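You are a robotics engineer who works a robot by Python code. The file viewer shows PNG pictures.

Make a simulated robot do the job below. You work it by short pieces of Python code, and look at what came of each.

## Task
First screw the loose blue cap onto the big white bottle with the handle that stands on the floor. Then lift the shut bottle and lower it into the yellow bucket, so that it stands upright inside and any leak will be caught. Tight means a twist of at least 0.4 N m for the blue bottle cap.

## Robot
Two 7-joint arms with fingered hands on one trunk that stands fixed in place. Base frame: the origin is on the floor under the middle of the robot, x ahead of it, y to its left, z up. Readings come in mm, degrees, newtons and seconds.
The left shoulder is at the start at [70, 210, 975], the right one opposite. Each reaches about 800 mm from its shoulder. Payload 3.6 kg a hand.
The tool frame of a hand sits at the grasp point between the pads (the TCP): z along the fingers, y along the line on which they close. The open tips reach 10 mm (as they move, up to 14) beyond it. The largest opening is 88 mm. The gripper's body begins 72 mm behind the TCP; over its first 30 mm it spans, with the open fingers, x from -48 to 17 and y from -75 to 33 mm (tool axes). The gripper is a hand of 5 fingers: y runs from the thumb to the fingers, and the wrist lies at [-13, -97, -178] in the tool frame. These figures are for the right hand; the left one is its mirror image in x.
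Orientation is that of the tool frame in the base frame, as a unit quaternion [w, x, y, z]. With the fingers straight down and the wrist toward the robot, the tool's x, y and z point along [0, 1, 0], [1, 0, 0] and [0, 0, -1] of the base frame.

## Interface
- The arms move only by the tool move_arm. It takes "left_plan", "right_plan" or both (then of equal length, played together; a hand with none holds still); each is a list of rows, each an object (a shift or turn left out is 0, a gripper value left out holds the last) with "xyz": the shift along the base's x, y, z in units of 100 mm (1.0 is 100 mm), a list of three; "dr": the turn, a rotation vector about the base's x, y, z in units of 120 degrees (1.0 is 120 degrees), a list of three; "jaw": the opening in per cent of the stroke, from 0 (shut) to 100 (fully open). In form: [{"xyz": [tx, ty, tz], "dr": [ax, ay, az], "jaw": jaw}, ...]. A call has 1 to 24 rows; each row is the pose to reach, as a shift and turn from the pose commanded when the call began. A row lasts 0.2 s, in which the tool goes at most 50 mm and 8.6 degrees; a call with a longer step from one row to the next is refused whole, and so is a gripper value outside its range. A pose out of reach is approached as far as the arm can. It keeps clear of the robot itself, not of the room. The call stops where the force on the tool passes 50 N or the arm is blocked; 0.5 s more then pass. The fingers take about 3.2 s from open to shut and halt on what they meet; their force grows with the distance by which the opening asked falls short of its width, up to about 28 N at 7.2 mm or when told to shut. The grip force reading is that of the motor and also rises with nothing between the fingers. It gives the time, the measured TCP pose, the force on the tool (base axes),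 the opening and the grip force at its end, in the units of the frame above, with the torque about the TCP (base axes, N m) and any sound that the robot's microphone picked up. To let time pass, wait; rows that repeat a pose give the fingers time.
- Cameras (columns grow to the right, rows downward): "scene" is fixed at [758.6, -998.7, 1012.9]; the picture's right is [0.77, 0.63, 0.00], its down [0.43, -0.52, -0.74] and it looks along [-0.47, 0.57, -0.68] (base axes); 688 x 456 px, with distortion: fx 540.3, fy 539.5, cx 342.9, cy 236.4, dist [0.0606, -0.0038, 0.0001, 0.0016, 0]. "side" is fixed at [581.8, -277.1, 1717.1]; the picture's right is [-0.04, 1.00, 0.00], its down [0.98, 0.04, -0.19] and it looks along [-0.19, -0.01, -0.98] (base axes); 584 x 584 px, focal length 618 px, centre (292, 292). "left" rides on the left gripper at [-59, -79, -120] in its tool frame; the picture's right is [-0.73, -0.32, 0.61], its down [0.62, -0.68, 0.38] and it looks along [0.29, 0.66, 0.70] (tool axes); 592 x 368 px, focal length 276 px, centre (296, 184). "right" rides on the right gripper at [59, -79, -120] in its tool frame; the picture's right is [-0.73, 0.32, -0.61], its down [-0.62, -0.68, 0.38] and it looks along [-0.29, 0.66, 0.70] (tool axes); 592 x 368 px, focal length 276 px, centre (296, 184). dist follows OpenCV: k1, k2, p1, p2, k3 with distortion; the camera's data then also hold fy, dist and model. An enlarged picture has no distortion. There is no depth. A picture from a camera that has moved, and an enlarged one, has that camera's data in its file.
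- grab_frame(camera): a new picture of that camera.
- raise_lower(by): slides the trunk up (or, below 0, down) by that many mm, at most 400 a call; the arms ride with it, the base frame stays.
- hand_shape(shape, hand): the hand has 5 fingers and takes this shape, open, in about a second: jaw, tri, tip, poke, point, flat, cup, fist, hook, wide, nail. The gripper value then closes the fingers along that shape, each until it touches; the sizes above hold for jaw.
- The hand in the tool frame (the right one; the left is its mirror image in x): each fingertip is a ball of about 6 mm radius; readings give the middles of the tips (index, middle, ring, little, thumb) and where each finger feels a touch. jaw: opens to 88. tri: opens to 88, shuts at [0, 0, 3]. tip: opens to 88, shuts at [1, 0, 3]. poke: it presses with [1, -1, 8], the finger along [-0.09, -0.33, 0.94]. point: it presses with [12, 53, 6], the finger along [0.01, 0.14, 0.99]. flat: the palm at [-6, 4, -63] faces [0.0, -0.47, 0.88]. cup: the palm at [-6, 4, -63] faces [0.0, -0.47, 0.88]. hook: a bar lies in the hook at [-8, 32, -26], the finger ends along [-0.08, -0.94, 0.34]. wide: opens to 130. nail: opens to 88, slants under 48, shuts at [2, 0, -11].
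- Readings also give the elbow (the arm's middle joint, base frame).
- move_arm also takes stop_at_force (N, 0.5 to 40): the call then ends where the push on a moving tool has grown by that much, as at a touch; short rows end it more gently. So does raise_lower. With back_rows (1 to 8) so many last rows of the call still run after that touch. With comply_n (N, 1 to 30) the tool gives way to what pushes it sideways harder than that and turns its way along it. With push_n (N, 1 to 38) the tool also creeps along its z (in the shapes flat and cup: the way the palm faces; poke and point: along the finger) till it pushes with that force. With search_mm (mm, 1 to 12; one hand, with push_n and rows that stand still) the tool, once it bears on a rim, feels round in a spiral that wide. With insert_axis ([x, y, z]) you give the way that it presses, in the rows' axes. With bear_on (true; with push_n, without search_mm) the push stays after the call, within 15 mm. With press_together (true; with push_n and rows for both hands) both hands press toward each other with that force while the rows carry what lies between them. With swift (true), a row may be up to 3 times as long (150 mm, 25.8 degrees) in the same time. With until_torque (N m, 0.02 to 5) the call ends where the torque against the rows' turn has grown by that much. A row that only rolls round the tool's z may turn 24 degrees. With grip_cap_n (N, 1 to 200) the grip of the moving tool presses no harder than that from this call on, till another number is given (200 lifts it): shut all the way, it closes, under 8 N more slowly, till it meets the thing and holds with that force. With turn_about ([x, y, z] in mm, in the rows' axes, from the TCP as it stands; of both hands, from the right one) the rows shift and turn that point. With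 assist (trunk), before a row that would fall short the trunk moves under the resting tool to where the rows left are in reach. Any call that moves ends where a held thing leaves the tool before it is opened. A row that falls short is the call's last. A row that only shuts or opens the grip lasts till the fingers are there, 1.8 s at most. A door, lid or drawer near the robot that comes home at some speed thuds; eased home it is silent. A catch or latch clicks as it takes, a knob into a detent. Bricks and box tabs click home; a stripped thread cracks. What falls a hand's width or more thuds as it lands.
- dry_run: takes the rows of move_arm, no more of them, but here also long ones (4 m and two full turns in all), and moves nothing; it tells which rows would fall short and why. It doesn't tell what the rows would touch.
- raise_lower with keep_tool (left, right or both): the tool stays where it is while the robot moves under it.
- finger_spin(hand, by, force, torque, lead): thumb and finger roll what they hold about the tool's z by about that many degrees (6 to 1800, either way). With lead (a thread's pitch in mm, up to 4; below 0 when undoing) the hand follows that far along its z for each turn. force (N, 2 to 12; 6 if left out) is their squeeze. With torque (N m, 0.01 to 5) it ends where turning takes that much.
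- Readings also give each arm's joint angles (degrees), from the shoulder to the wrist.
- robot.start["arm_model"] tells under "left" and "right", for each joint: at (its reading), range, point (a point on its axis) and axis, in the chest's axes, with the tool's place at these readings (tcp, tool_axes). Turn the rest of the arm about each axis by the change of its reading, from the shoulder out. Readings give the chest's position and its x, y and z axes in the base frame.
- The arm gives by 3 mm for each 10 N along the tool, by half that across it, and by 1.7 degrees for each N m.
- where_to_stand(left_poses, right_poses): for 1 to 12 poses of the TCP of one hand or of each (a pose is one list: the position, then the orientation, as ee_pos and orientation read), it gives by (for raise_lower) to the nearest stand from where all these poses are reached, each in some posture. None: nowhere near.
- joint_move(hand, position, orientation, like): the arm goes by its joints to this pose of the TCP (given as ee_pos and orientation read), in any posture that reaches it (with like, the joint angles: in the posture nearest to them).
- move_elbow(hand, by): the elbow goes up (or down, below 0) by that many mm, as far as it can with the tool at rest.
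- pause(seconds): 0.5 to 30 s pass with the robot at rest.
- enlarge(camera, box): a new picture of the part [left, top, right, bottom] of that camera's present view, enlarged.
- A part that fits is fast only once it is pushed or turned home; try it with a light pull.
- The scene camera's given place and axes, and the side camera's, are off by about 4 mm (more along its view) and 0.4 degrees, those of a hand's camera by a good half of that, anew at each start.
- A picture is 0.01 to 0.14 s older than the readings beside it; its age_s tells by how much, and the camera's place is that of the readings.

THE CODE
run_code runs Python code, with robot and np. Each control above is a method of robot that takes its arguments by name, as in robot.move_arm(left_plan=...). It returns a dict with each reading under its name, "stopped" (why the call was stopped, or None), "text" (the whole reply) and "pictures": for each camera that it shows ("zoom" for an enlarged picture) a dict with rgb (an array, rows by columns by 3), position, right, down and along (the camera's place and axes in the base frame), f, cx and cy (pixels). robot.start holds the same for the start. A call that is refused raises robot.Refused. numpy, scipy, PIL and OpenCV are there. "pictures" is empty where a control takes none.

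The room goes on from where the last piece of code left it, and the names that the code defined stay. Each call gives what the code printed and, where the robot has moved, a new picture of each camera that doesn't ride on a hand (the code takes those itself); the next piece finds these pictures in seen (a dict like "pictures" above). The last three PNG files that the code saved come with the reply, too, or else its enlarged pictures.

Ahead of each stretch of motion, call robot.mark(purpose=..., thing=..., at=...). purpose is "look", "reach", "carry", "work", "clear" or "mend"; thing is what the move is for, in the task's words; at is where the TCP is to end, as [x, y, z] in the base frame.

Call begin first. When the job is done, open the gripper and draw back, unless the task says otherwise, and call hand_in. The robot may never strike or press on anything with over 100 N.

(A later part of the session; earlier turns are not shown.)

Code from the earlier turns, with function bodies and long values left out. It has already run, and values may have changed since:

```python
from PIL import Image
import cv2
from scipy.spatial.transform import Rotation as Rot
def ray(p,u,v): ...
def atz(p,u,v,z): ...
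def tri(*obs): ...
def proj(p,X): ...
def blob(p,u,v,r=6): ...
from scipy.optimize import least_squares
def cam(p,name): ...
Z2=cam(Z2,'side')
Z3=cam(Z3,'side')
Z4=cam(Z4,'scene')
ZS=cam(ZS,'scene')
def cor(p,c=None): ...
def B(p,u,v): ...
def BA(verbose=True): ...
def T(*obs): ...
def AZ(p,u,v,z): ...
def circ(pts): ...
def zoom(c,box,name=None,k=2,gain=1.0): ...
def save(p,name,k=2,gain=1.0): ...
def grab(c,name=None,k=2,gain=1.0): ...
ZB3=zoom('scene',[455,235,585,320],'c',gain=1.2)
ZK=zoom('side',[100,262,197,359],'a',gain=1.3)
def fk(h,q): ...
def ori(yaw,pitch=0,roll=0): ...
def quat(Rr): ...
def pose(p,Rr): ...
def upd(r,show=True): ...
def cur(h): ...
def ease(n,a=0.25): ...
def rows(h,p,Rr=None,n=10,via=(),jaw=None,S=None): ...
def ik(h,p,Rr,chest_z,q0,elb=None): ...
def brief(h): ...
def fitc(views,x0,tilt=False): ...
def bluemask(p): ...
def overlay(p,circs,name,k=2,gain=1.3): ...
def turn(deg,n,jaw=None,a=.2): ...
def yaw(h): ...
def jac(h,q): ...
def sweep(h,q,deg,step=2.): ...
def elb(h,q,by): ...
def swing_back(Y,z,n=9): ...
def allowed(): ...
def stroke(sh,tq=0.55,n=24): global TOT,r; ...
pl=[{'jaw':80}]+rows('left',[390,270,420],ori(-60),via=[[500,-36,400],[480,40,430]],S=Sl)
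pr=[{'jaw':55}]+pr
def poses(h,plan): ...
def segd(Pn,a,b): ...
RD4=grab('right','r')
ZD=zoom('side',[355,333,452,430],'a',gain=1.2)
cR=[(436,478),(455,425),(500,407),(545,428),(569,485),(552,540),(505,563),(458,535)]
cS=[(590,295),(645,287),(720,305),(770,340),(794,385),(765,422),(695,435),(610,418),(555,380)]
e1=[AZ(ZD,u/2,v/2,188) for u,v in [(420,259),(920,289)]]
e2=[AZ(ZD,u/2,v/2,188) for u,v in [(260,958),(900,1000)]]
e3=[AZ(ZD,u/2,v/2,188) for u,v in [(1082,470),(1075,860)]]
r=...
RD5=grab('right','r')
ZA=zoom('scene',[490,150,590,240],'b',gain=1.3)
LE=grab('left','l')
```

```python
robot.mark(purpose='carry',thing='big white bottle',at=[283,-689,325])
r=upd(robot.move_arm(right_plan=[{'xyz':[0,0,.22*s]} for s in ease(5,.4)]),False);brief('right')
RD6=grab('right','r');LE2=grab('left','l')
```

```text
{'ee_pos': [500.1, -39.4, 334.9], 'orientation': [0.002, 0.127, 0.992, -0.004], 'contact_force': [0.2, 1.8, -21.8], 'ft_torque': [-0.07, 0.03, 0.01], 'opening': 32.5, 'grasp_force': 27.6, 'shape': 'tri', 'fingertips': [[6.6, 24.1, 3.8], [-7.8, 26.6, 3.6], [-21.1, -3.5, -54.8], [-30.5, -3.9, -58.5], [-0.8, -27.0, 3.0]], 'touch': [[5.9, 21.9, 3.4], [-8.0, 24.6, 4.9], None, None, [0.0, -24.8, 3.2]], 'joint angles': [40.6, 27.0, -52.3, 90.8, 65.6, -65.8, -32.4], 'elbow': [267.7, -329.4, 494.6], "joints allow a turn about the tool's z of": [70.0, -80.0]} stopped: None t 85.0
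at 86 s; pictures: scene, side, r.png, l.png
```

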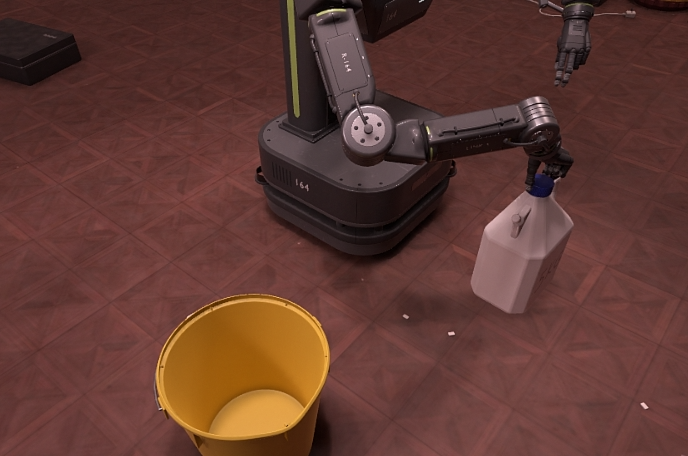

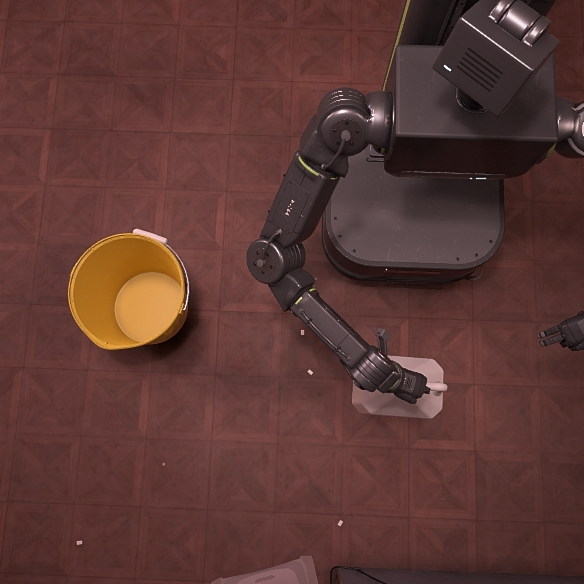

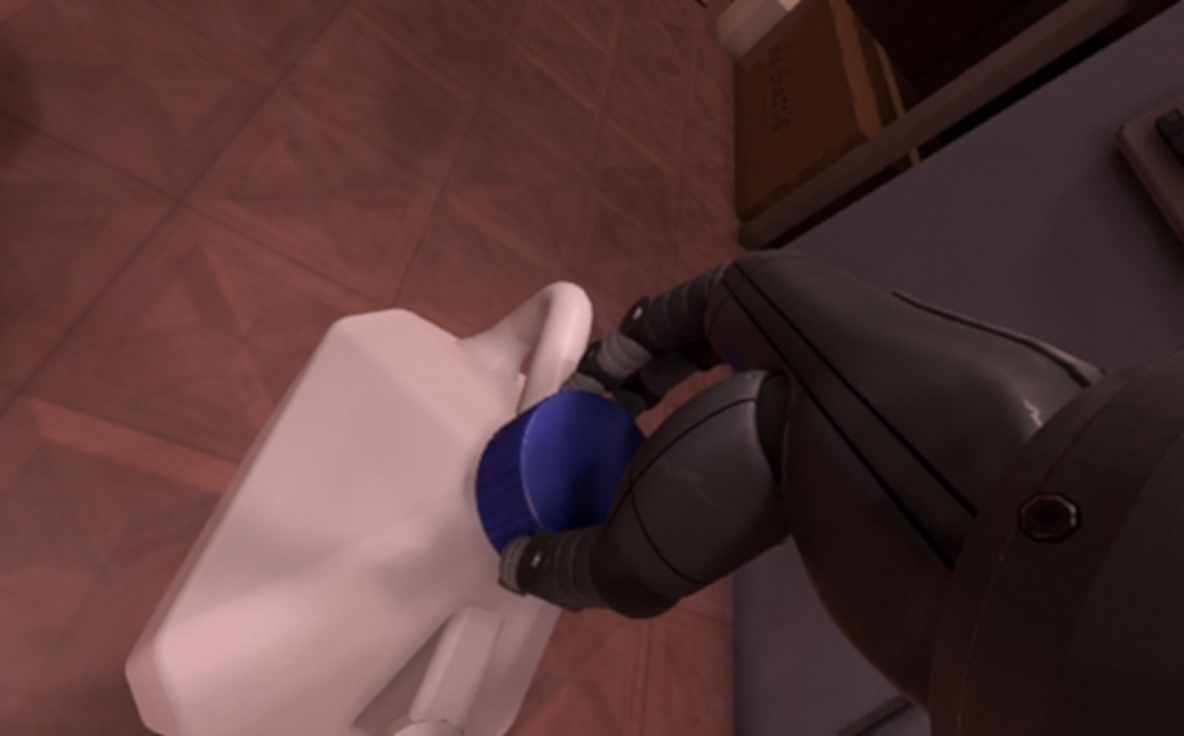

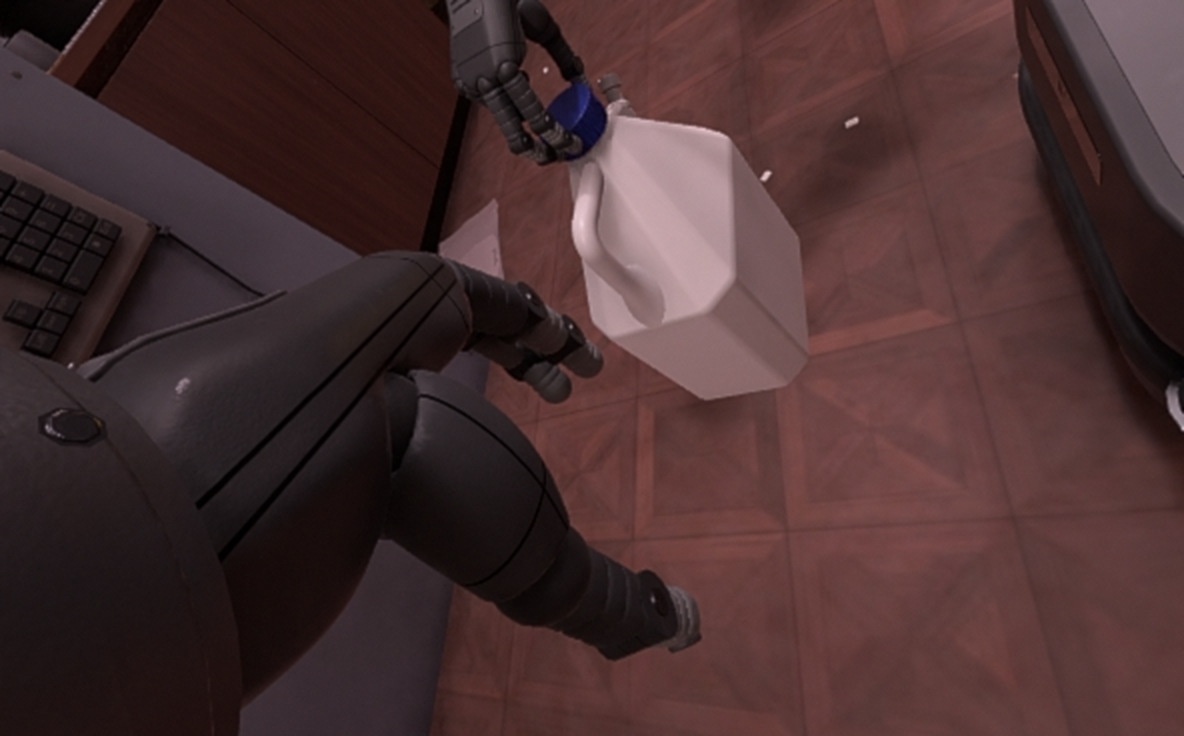

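```python
A1=zoom('right',[200,120,380,330])
r=upd(robot.pause(seconds=3),False);brief('right')
A2=zoom('right',[200,120,380,330])
def capstat(p):
    m=bluemask(p);n,l,s,c=cv2.connectedComponentsWithStats(m);i=1+np.argmax(s[1:,4]);return s[i],np.round(c[i],2).tolist()
print(capstat(A1),capstat(A2),A1['f'])
RD7=grab('right');print(capstat(RD5),capstat(RD6),capstat(RD7))
Image.fromarray(np.vstack([A1['rgb'],A2['rgb']])).save('a.png')
ZE=zoom('left',[230,15,345,105],'b',gain=1.4);ZA=zoom('scene',[490,140,590,230],'c',gain=1.3)
```

```text
{'ee_pos': [499.9, -39.3, 334.9], 'orientation': [0.001, 0.127, 0.992, -0.001], 'contact_force': [-0.7, 0.1, -21.7], 'mean force': [0.03, -0.19, -21.23], 'ft_torque': [-0.2, 0.09, 0.01], 'opening': 32.2, 'grasp_force': 28.0, 'shape': 'tri', 'fingertips': [[6.6, 24.1, 3.8], [-7.8, 26.6, 3.6], [-21.1, -3.5, -54.8], [-30.5, -3.9, -58.5], [-0.8, -27.0, 3.0]], 'touch': [[5.9, 21.6, 3.9], [-8.1, 24.2, 4.4], None, None, [0.1, -25.1, 3.6]], 'joint angles': [40.4, 27.1, -52.2, 90.9, 65.7, -65.6, -32.5], 'elbow': [267.7, -329.4, 494.6]} stopped: None t 90.2
(array([  205,   131,   147,   143, 13907], dtype=int32), [273.62, 198.5]) (array([  205,   131,   147,   143, 13913], dtype=int32), [273.72, 198.45]) 482.9
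(array([ 239,  186,   86,   84, 5003], dtype=int32), [279.08, 227.16]) (array([ 239,  195,   82,   80, 4471], dtype=int32), [277.49, 232.9]) (array([ 238,  195,   84,   80, 4472], dtype=int32), [277.4, 232.97])
at 90 s; pictures: scene, side, a.png, b.png, c.png
```

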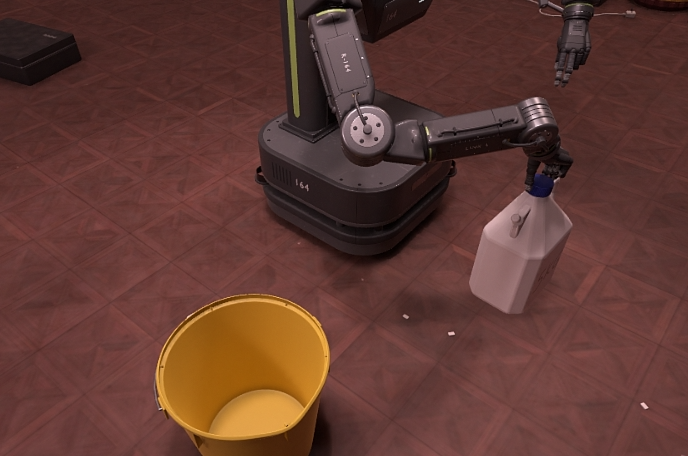

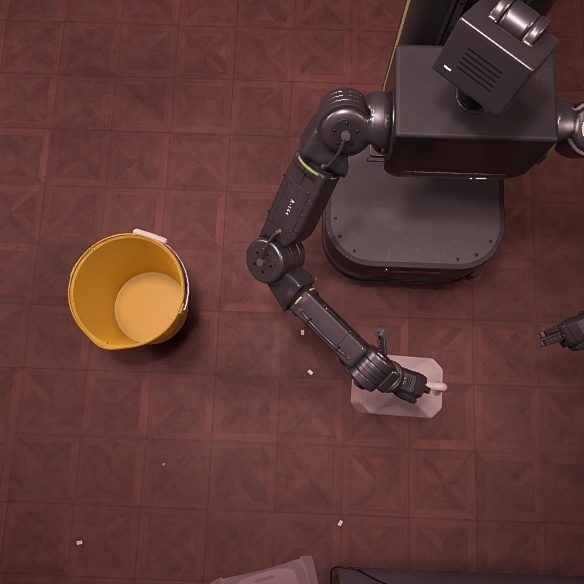

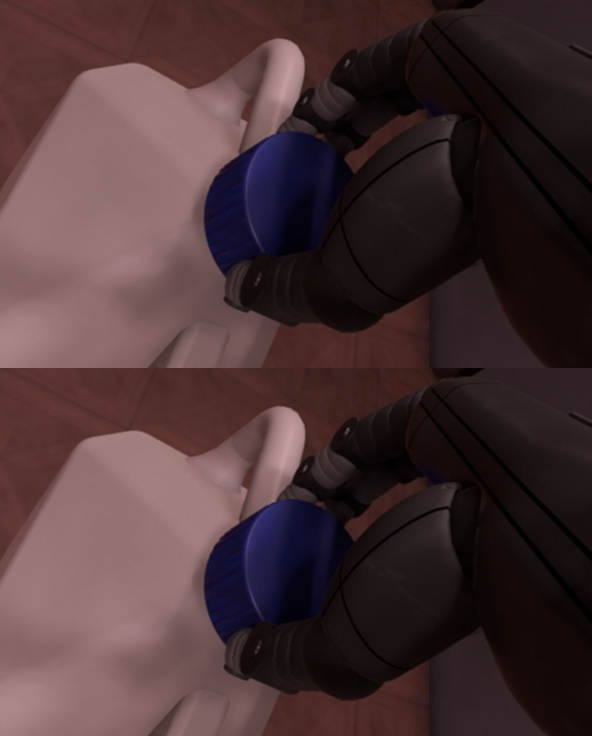

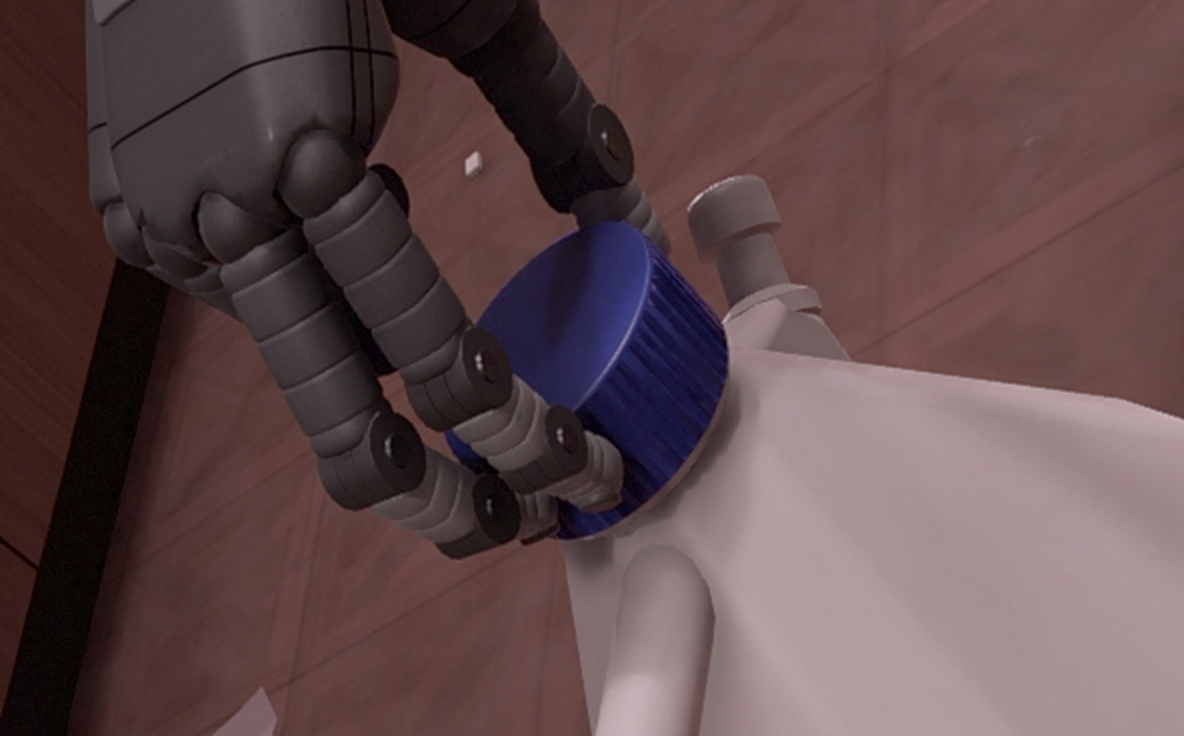

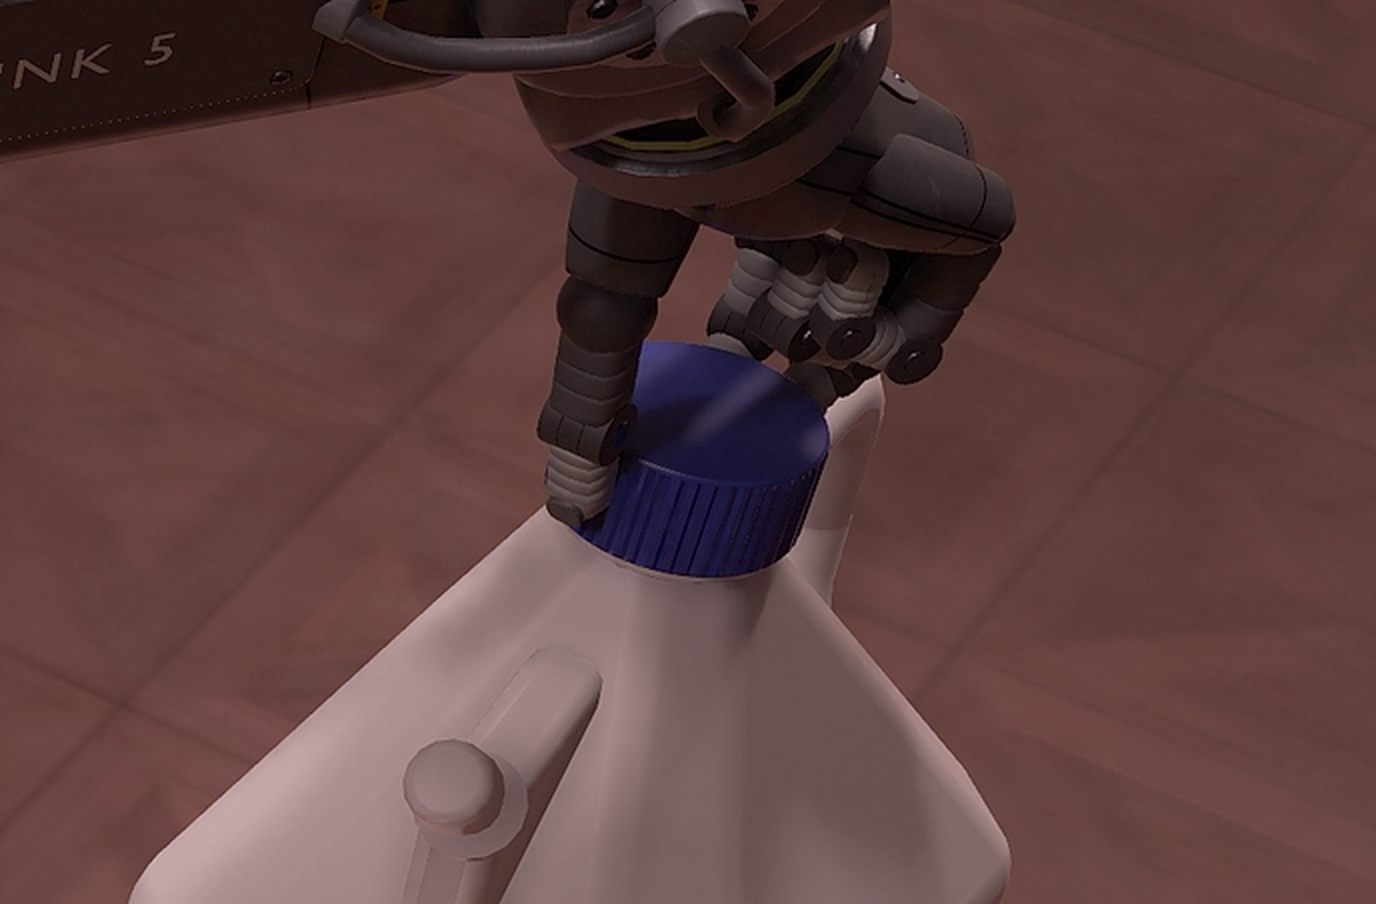

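```python
robot.mark(purpose='carry',thing='big white bottle',at=[285,-689,620])
r=upd(robot.raise_lower(by=285),False);brief('right')
RD8=grab('right','r');print(capstat(RD8))
def smooth(n):
    t=np.arange(1,n+1)/n;return t-np.sin(2*np.pi*t)/(2*np.pi)
for y in (-15,-25,-35):
    pr=rows('right',[287,-690,618],ori(y),via=[[490,-430,625]],S=ease(24,.35))
    print(y,robot.dry_run(right_plan=pr)['text'])
print(np.diff([np.array(q['xyz'])*100 for q in pr],axis=0).round(0)[:,1])
```

```text
{'ee_pos': [502.0, -39.1, 618.9], 'orientation': [0.001, 0.127, 0.992, -0.002], 'contact_force': [-0.8, -0.4, -19.5], 'ft_torque': [-0.19, 0.06, -0.01], 'opening': 32.2, 'grasp_force': 27.9, 'shape': 'tri', 'fingertips': [[6.6, 24.1, 3.8], [-7.8, 26.6, 3.6], [-21.1, -3.5, -54.8], [-30.5, -3.9, -58.5], [-0.8, -27.0, 3.0]], 'touch': [[6.1, 22.0, 3.7], [-8.3, 24.4, 3.2], None, None, [0.3, -24.9, 3.5]], 'joint angles': [40.2, 27.0, -51.9, 90.9, 65.5, -65.8, -32.7], 'elbow': [266.4, -327.9, 780.6]} stopped: None t 94.2
(array([ 238,  195,   84,   81, 4505], dtype=int32), [277.51, 232.93])
-15 every row is in reach
right fingertips at the last pose, as now bent (base frame): [[312.0, -690.0, 615.0], [310.0, -705.0, 616.0], [276.0, -709.0, 674.0], [274.0, -719.0, 678.0], [259.0, -683.0, 616.0]]
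-25 every row is in reach
right fingertips at the last pose, as now bent (base frame): [[311.0, -694.0, 615.0], [307.0, -709.0, 616.0], [273.0, -707.0, 674.0], [269.0, -716.0, 678.0], [261.0, -678.0, 616.0]]
-35 every row is in reach
right fingertips at the last pose, as now bent (base frame): [[310.0, -699.0, 615.0], [303.0, -712.0, 616.0], [270.0, -705.0, 674.0], [265.0, -713.0, 678.0], [263.0, -674.0, 616.0]]
[ -8. -13. -19. -24. -29. -34. -39. -44. -44. -43. -43. -42. -42. -41.
 -40. -35. -30. -25. -20. -15. -11.  -6.  -2.]
at 95 s; pictures: scene, side, r.png
```

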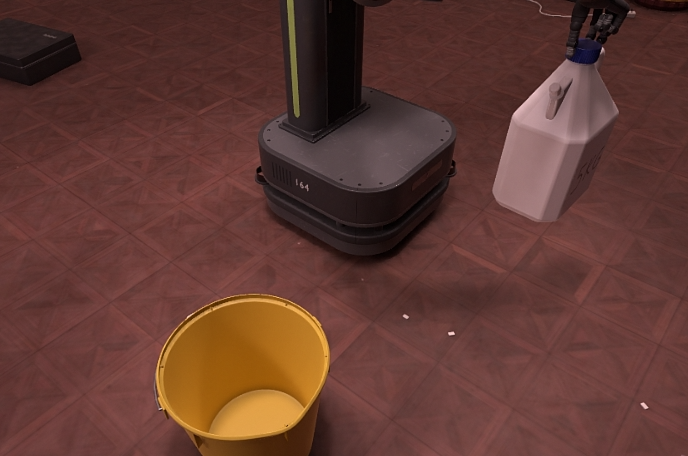

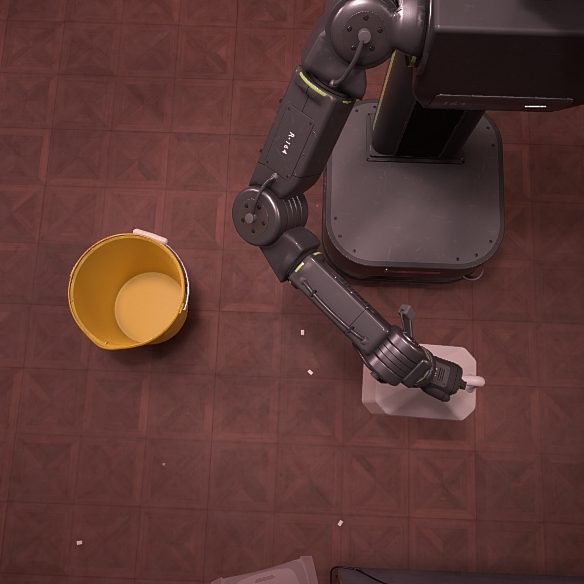

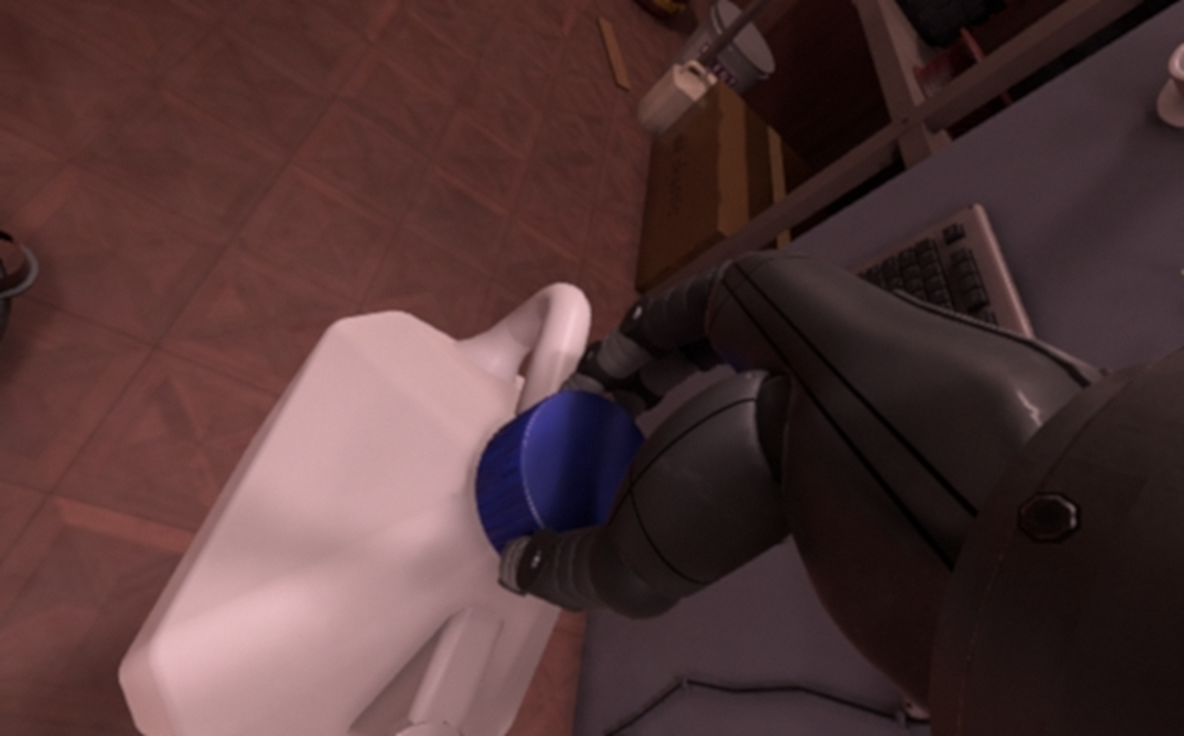

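```python
ZA=zoom('scene',[470,30,650,230],'a',gain=1.3);ZD=zoom('side',[355,315,495,455],'b',gain=1.3);LE3=grab('left','l');RD9=grab('right')
print(ZA['age_s'],ZD['age_s'])
```

```text
0.106 0.112
at 95 s; pictures: a.png, b.png, l.png
```

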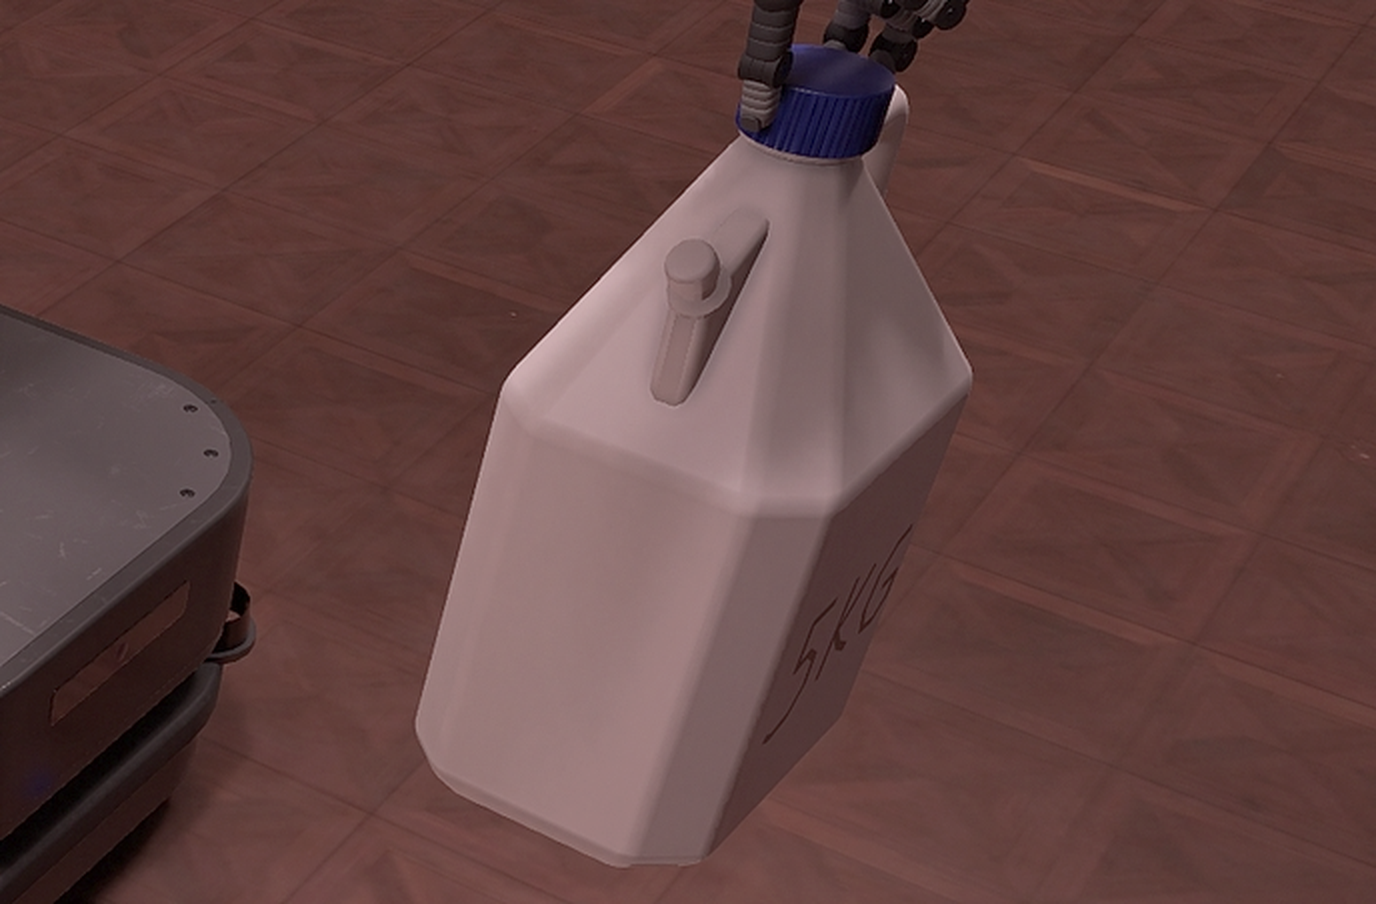

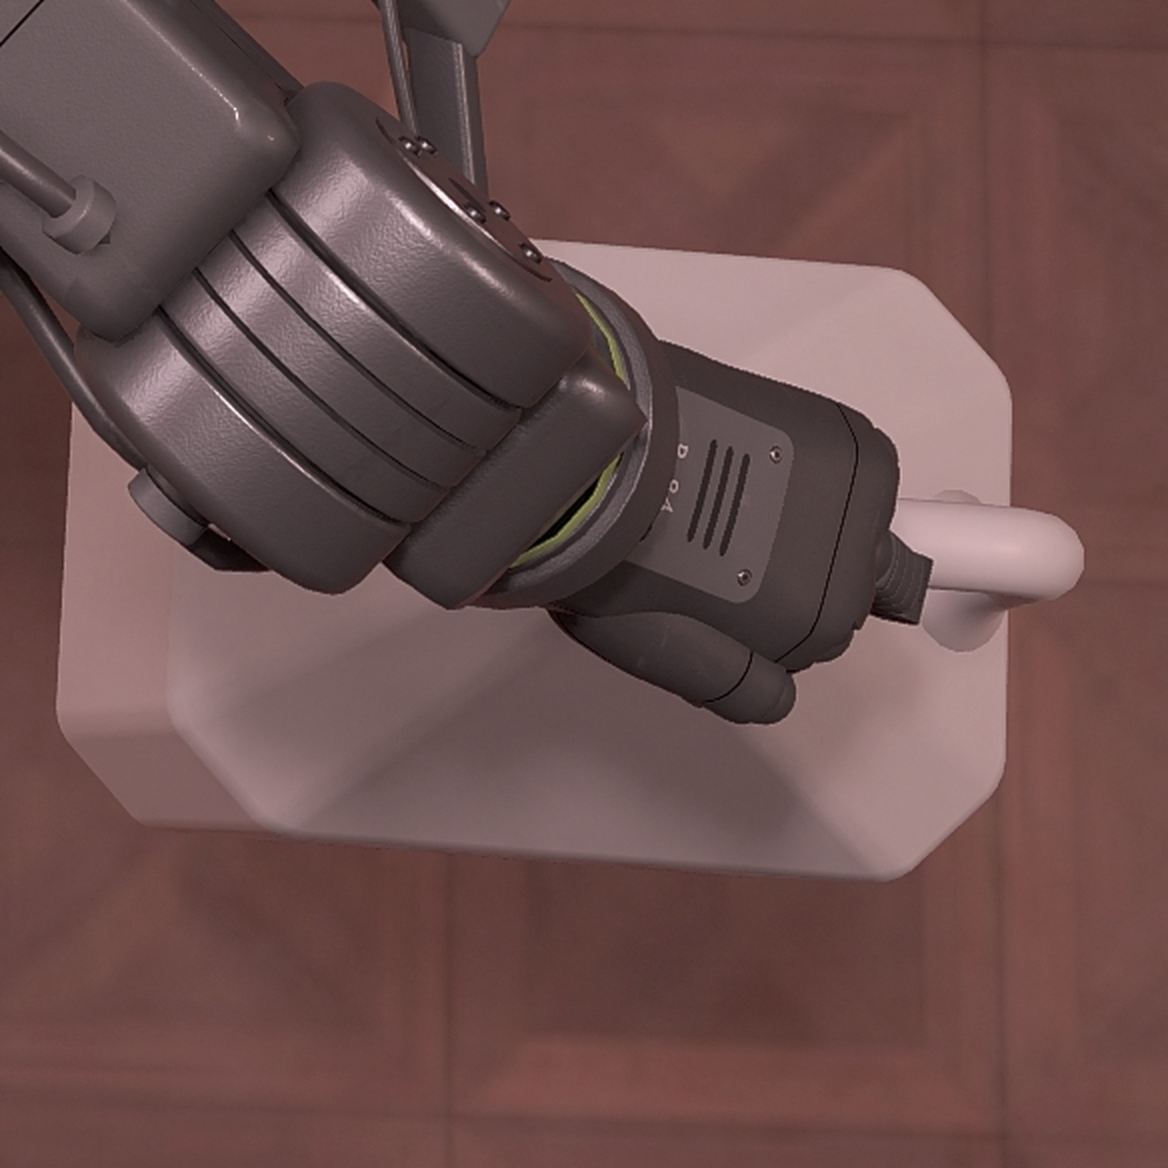

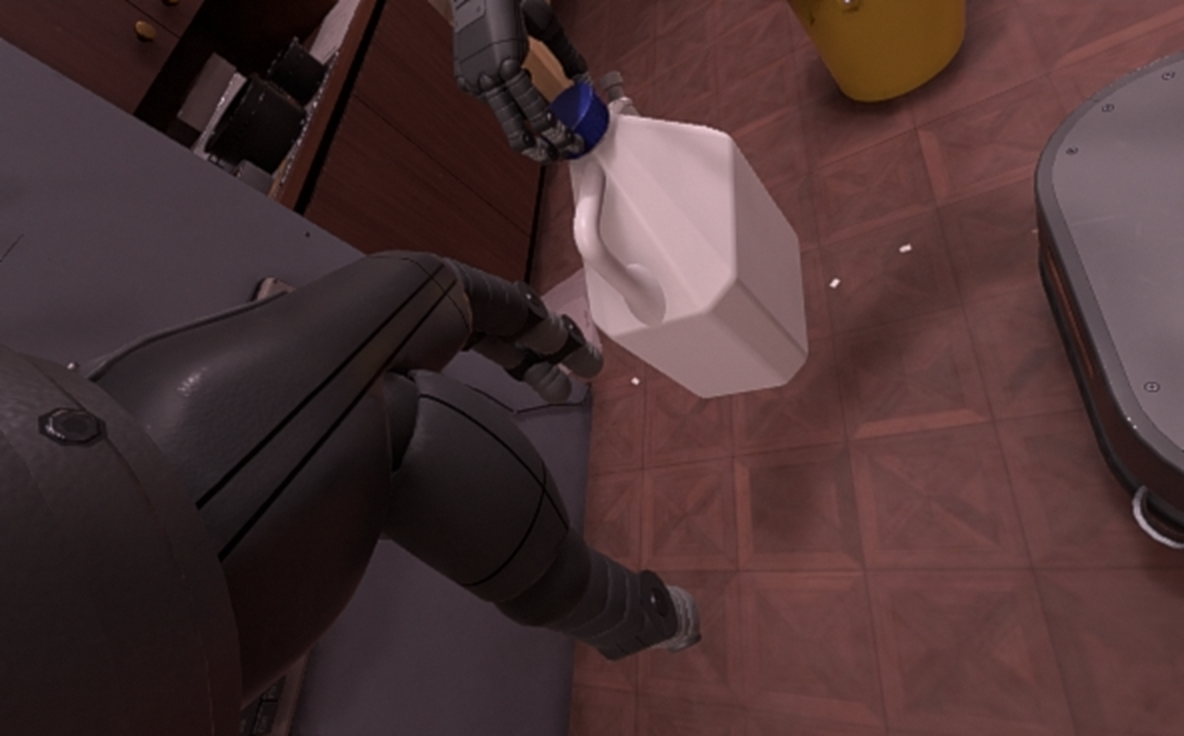

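```python
OC={'a':(-70.5,-73),'b':(-46,-97.8),'c':(46,-97.8),'d':(70.5,-73),'e':(70.5,73),'f':(46,97.8),'g':(-46,97.8),'h':(-70.5,73)}
KP={k+'0':np.array([*v,13.]) for k,v in OC.items()};KP.update({k+'1':np.array([*v,187.5]) for k,v in OC.items()})
KP['cap']=np.array([0,-21.7,324.]);KP['spout']=np.array([0,-106.7,276.7])
def fitpose(obs,x0):
    def f(x):
        Rb=Rot.from_rotvec([x[3],x[4],0],degrees=True)*Rot.from_euler('z',x[5],degrees=True);rr=[]
        for p,k,u,v in obs:
            o,d=ray(cor(p),u/2,v/2);rr+=list(np.cross(x[:3]+Rb.apply(KP[k])-o,d))
        return np.array(rr)
    s=least_squares(f,x0,loss='soft_l1');print('foot centre',s.x[:3],'tilt x,y',s.x[3:5],'yaw %.1f'%s.x[5],'res',np.linalg.norm(s.fun.reshape(-1,3),axis=1));return s.x
ob=[(ZA,'a0',416,725),(ZA,'b0',440,778),(ZA,'c0',628,860),(ZA,'d0',708,857),(ZA,'a1',503,385),(ZA,'b1',525,425),(ZA,'c1',745,508),(ZA,'d1',835,505),(ZA,'e1',972,373),(ZA,'spout',690,260),
(ZD,'h1',897,268),(ZD,'g1',1011,388),(ZD,'f1',1003,782),(ZD,'e1',895,882),(ZD,'d1',278,828),(ZD,'c1',172,718),(ZD,'c0',58,725),(ZD,'d0',142,824),
(LE3,'f0',706,397),(LE3,'g0',786,384),(LE3,'h0',807,356),(LE3,'h1',736,279),(LE3,'g1',709,313),(LE3,'a1',729,134)]
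X=fitpose(ob,[501,-25,300,0,0,0])
fitpose([(LE,'f0',714,414),(LE,'g0',795,402),(LE,'h0',817,372),(LE,'h1',747,291),(LE,'g1',722,325),(LE,'a1',742,153),(RD5,'h1',338,300),(RD5,'g1',408,290),(RD5,'a1',160,635),(RD5,'a0',139,645)],[501,-17,0,0,0,0])
fitpose([(ZB3,'a0',165,538),(ZB3,'b0',218,655),(ZB3,'c0',592,838),(ZB3,'d0',740,818),(ZB3,'b1',348,100),(ZB3,'c1',765,288),(Z2,'a1',264,550),(Z2,'h1',810,552),(Z2,'g1',920,644),(Z2,'f1',932,1004),(Z2,'e1',840,1098),(Z2,'spout',176,806),(ZS,'spout',455,635)],[498,-17,0,0,0,2]);
```

```text
foot centre [506.9 -34.4 300.9] tilt x,y [-2.7 -0. ] yaw -1.9 res [1.5 2.6 0.7 1.4 0.9 1.6 1.1 0.1 1.  0.6 1.8 2.1 1.8 1.8 1.6 0.9 0.9 1.1
 2.3 0.2 1.5 1.1 1.1 2.8]
foot centre [502.1 -17.2   2.3] tilt x,y [-0.2 -0.2] yaw -1.4 res [1.3 2.3 1.7 0.9 1.8 0.9 1.3 1.4 2.3 0.7]
foot centre [497.9 -16.6   0.7] tilt x,y [ 0.3 -0.1] yaw 2.1 res [0.7 1.2 0.6 0.8 0.4 0.6 1.  2.  0.8 0.8 0.6 0.5 0.5]
at 95 s; pictures: none, as the robot has not moved
```

```python
robot.mark(purpose='carry',thing='big white bottle',at=[299,-691,612])
pr=rows('right',[299,-691,612],ori(-25),via=[[490,-430,630]],S=ease(24,.35))
t=robot.dry_run(right_plan=pr)['text'];print(t)
if t.startswith('every'):
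    r=upd(robot.move_arm(right_plan=pr),False);brief('right')
RD9=grab('right','r');print(capstat(RD9))
ZA=zoom('scene',[110,140,370,456],'a',gain=1.3);ZD=zoom('side',[20,205,200,385],'b',gain=1.3)
```

```text
every row is in reach
right fingertips at the last pose, as now bent (base frame): [[323.0, -695.0, 609.0], [319.0, -710.0, 610.0], [285.0, -708.0, 668.0], [281.0, -717.0, 672.0], [273.0, -679.0, 610.0]]
{'ee_pos': [298.3, -690.3, 613.6], 'orientation': [-0.001, 0.844, 0.537, 0.0], 'contact_force': [-0.3, 0.2, -21.1], 'ft_torque': [0.11, 0.21, -0.01], 'opening': 32.1, 'grasp_force': 28.0, 'shape': 'tri', 'fingertips': [[7.3, 23.9, 4.6], [-7.8, 26.6, 3.6], [-21.1, -3.5, -54.8], [-30.5, -3.9, -58.5], [-0.8, -27.0, 3.0]], 'touch': [[6.0, 22.4, 4.0], [-8.0, 24.0, 4.4], None, None, [0.2, -25.0, 2.8]], 'joint angles': [57.0, 100.7, -106.3, 77.2, 143.8, -9.6, -38.4], 'elbow': [42.8, -517.3, 994.5], "joints allow a turn about the tool's z of": [0.0, -30.0]} stopped: None t 101.2
(array([ 239,  195,   84,   79, 4515], dtype=int32), [278.13, 233.28])
at 102 s; pictures: scene, side, r.png, a.png, b.png
```

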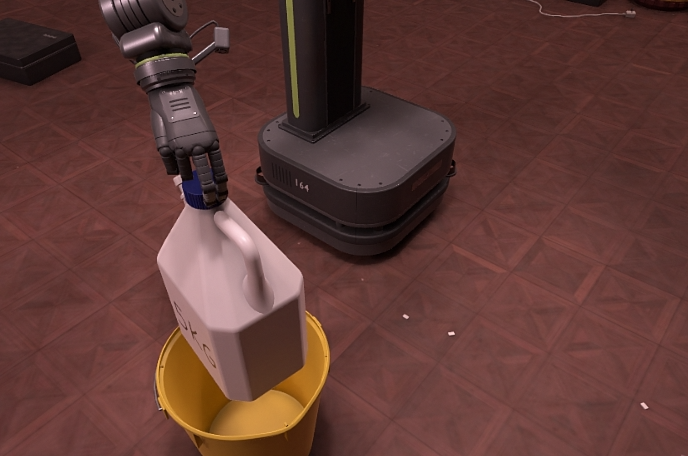

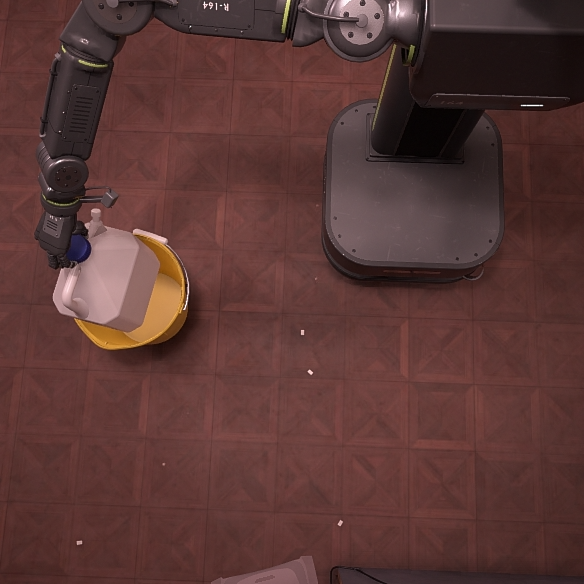

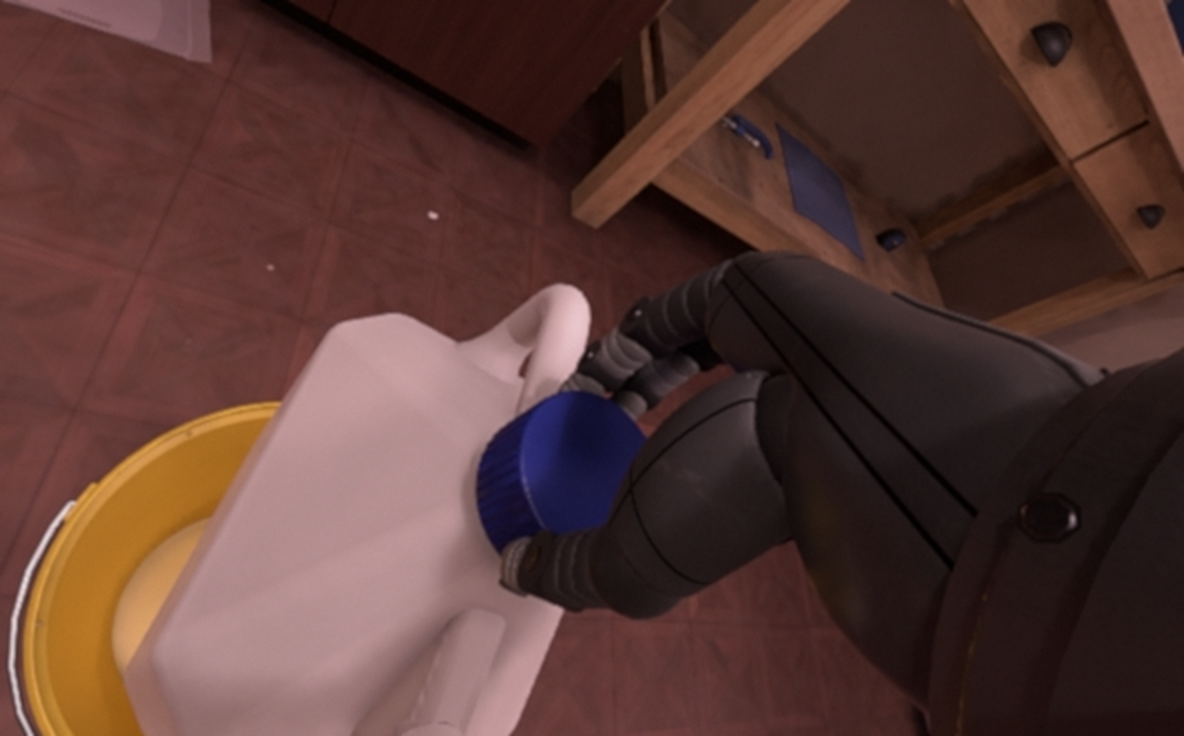

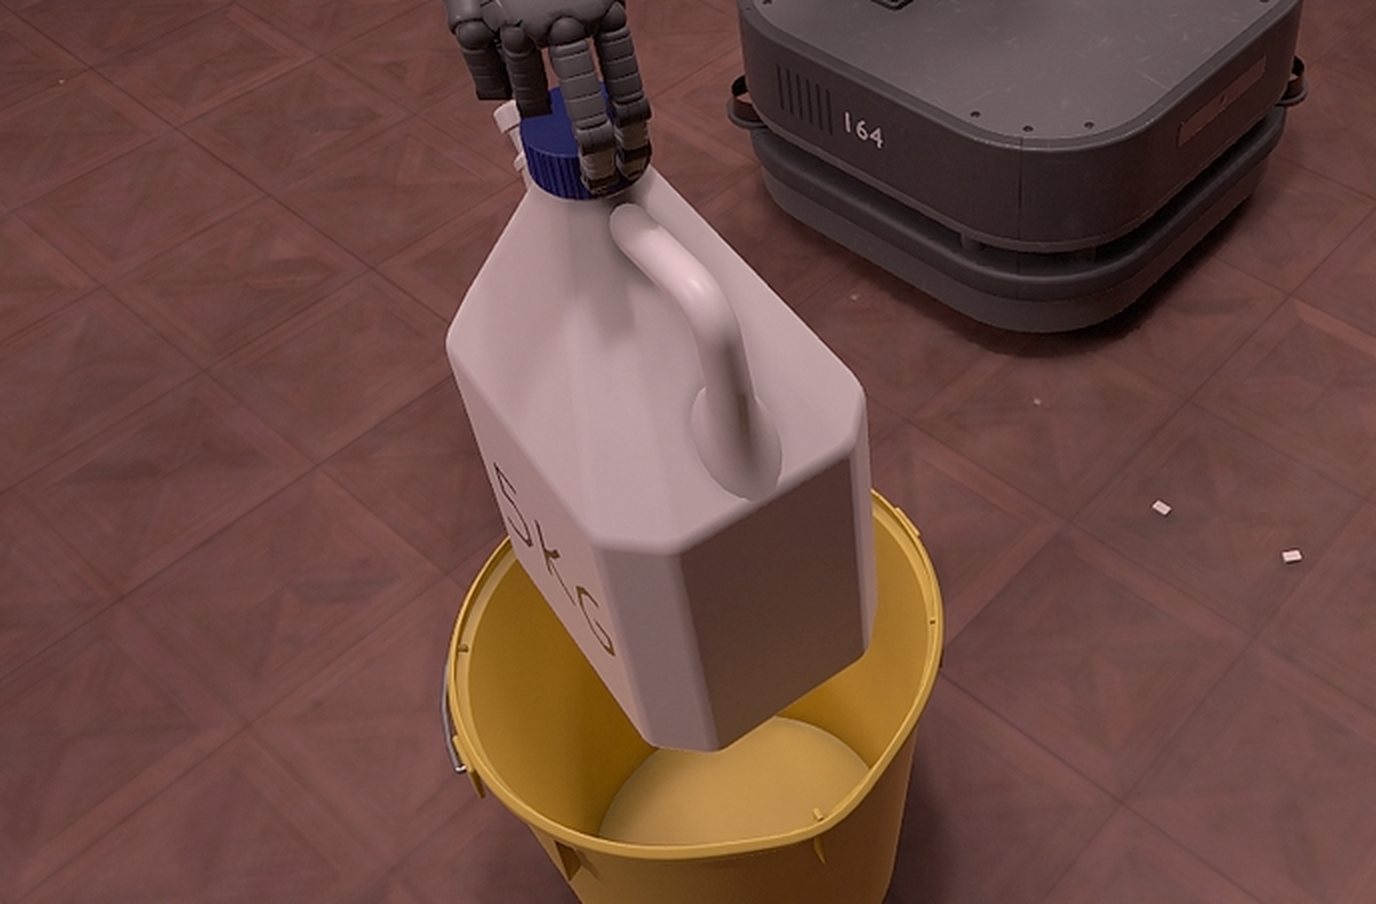

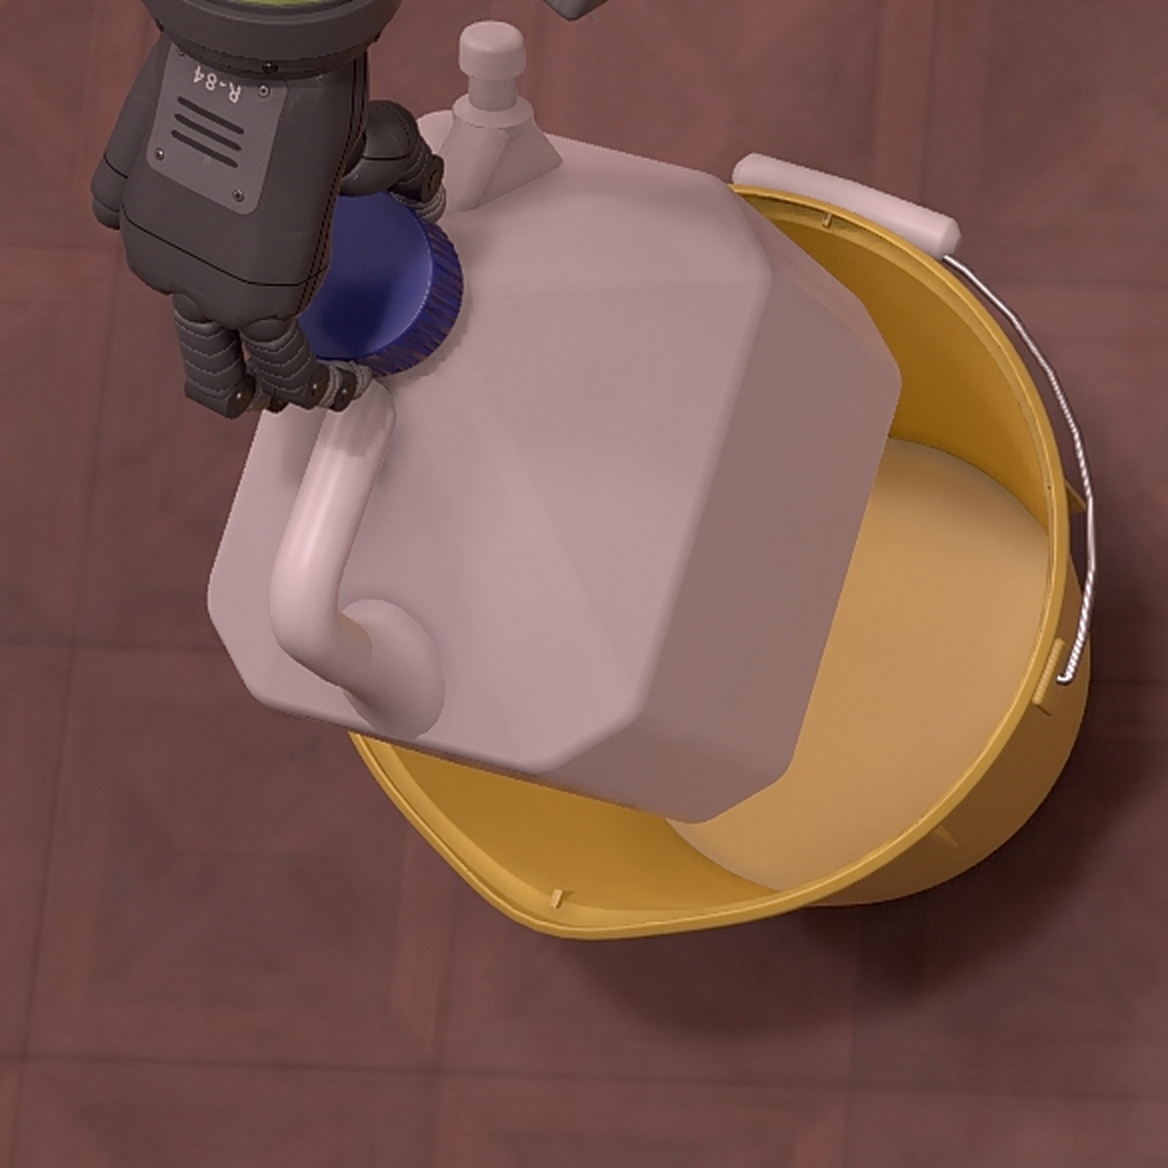

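```python
ob=[(ZA,'d1',447,340),(ZA,'e1',597,541),(ZA,'f1',672,551),(ZA,'g1',852,440),(ZA,'h1',864,390),(ZA,'e0',650,744),(ZA,'f0',716,751),(ZA,'g0',865,653),(ZA,'h0',878,605),
(ZD,'spout',492,36),(ZD,'b1',720,178),(ZD,'a1',767,280),(ZD,'h1',637,714),(ZD,'g1',538,770),(ZD,'f1',252,698),(ZD,'e1',207,598),(ZD,'a0',901,378),(ZD,'h0',787,774),(ZD,'g0',696,823)]
X=fitpose(ob,[304,-693,300,0,0,-100])
print(circ([AZ(Z3,*q,260) for q in [(52,310),(280,71),(505,285),(140,123),(440,126),(440,440),(70,395)]])[:2],circ([AZ(Z4,*q,260) for q in [(116,250),(355,37),(562,200),(180,108),(490,73),(160,355)]])[:2])
bk=(ZK,[(178,555),(630,122),(300,258),(850,180),(978,295),(250,790),(480,966),(200,410),(460,155)]);bs=(Z4,[(2*u,2*v) for u,v in [(251,388),(290,325),(395,282),(470,305),(493,327)]])
print('floor',fitc([bk,bs],[304,-693,5,102]))
for dz in (-60,-100,-130):print(dz,robot.dry_run(right_plan=rows('right',cur('right')[0]+[0,0,dz],n=8))['text'][:200])
```

```text
foot centre [ 305.2 -691.2  296.4] tilt x,y [1.2 2.1] yaw -102.4 res [1.3 1.9 1.2 2.3 1.5 1.2 0.5 0.5 4.2 0.4 0.4 3.3 0.7 1.2 1.9 2.5 1.5 0.4
 2. ]
(array([ 301.9, -692.8]), np.float64(139.7)) (array([ 302.3, -692.7]), np.float64(139.9))
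floor ([302.102, -693.153, 4.096, 101.37], np.float64(1.69))
-60 every row is in reach
right fingertips at the last pose, as now bent (base frame): [[323.0, -695.0, 549.0], [319.0, -710.0, 550.0], [285.0, -708.0, 608.0], [281.0, -717.0, 612.0], [273.0, -679.0, 550.
-100 every row is in reach
right fingertips at the last pose, as now bent (base frame): [[323.0, -695.0, 509.0], [319.0, -710.0, 510.0], [285.0, -708.0, 568.0], [281.0, -717.0, 572.0], [273.0, -679.0, 510.
-130 every row is in reach
right fingertips at the last pose, as now bent (base frame): [[323.0, -695.0, 479.0], [319.0, -710.0, 480.0], [285.0, -708.0, 538.0], [281.0, -717.0, 542.0], [273.0, -679.0, 480.
at 102 s; pictures: scene, side
```

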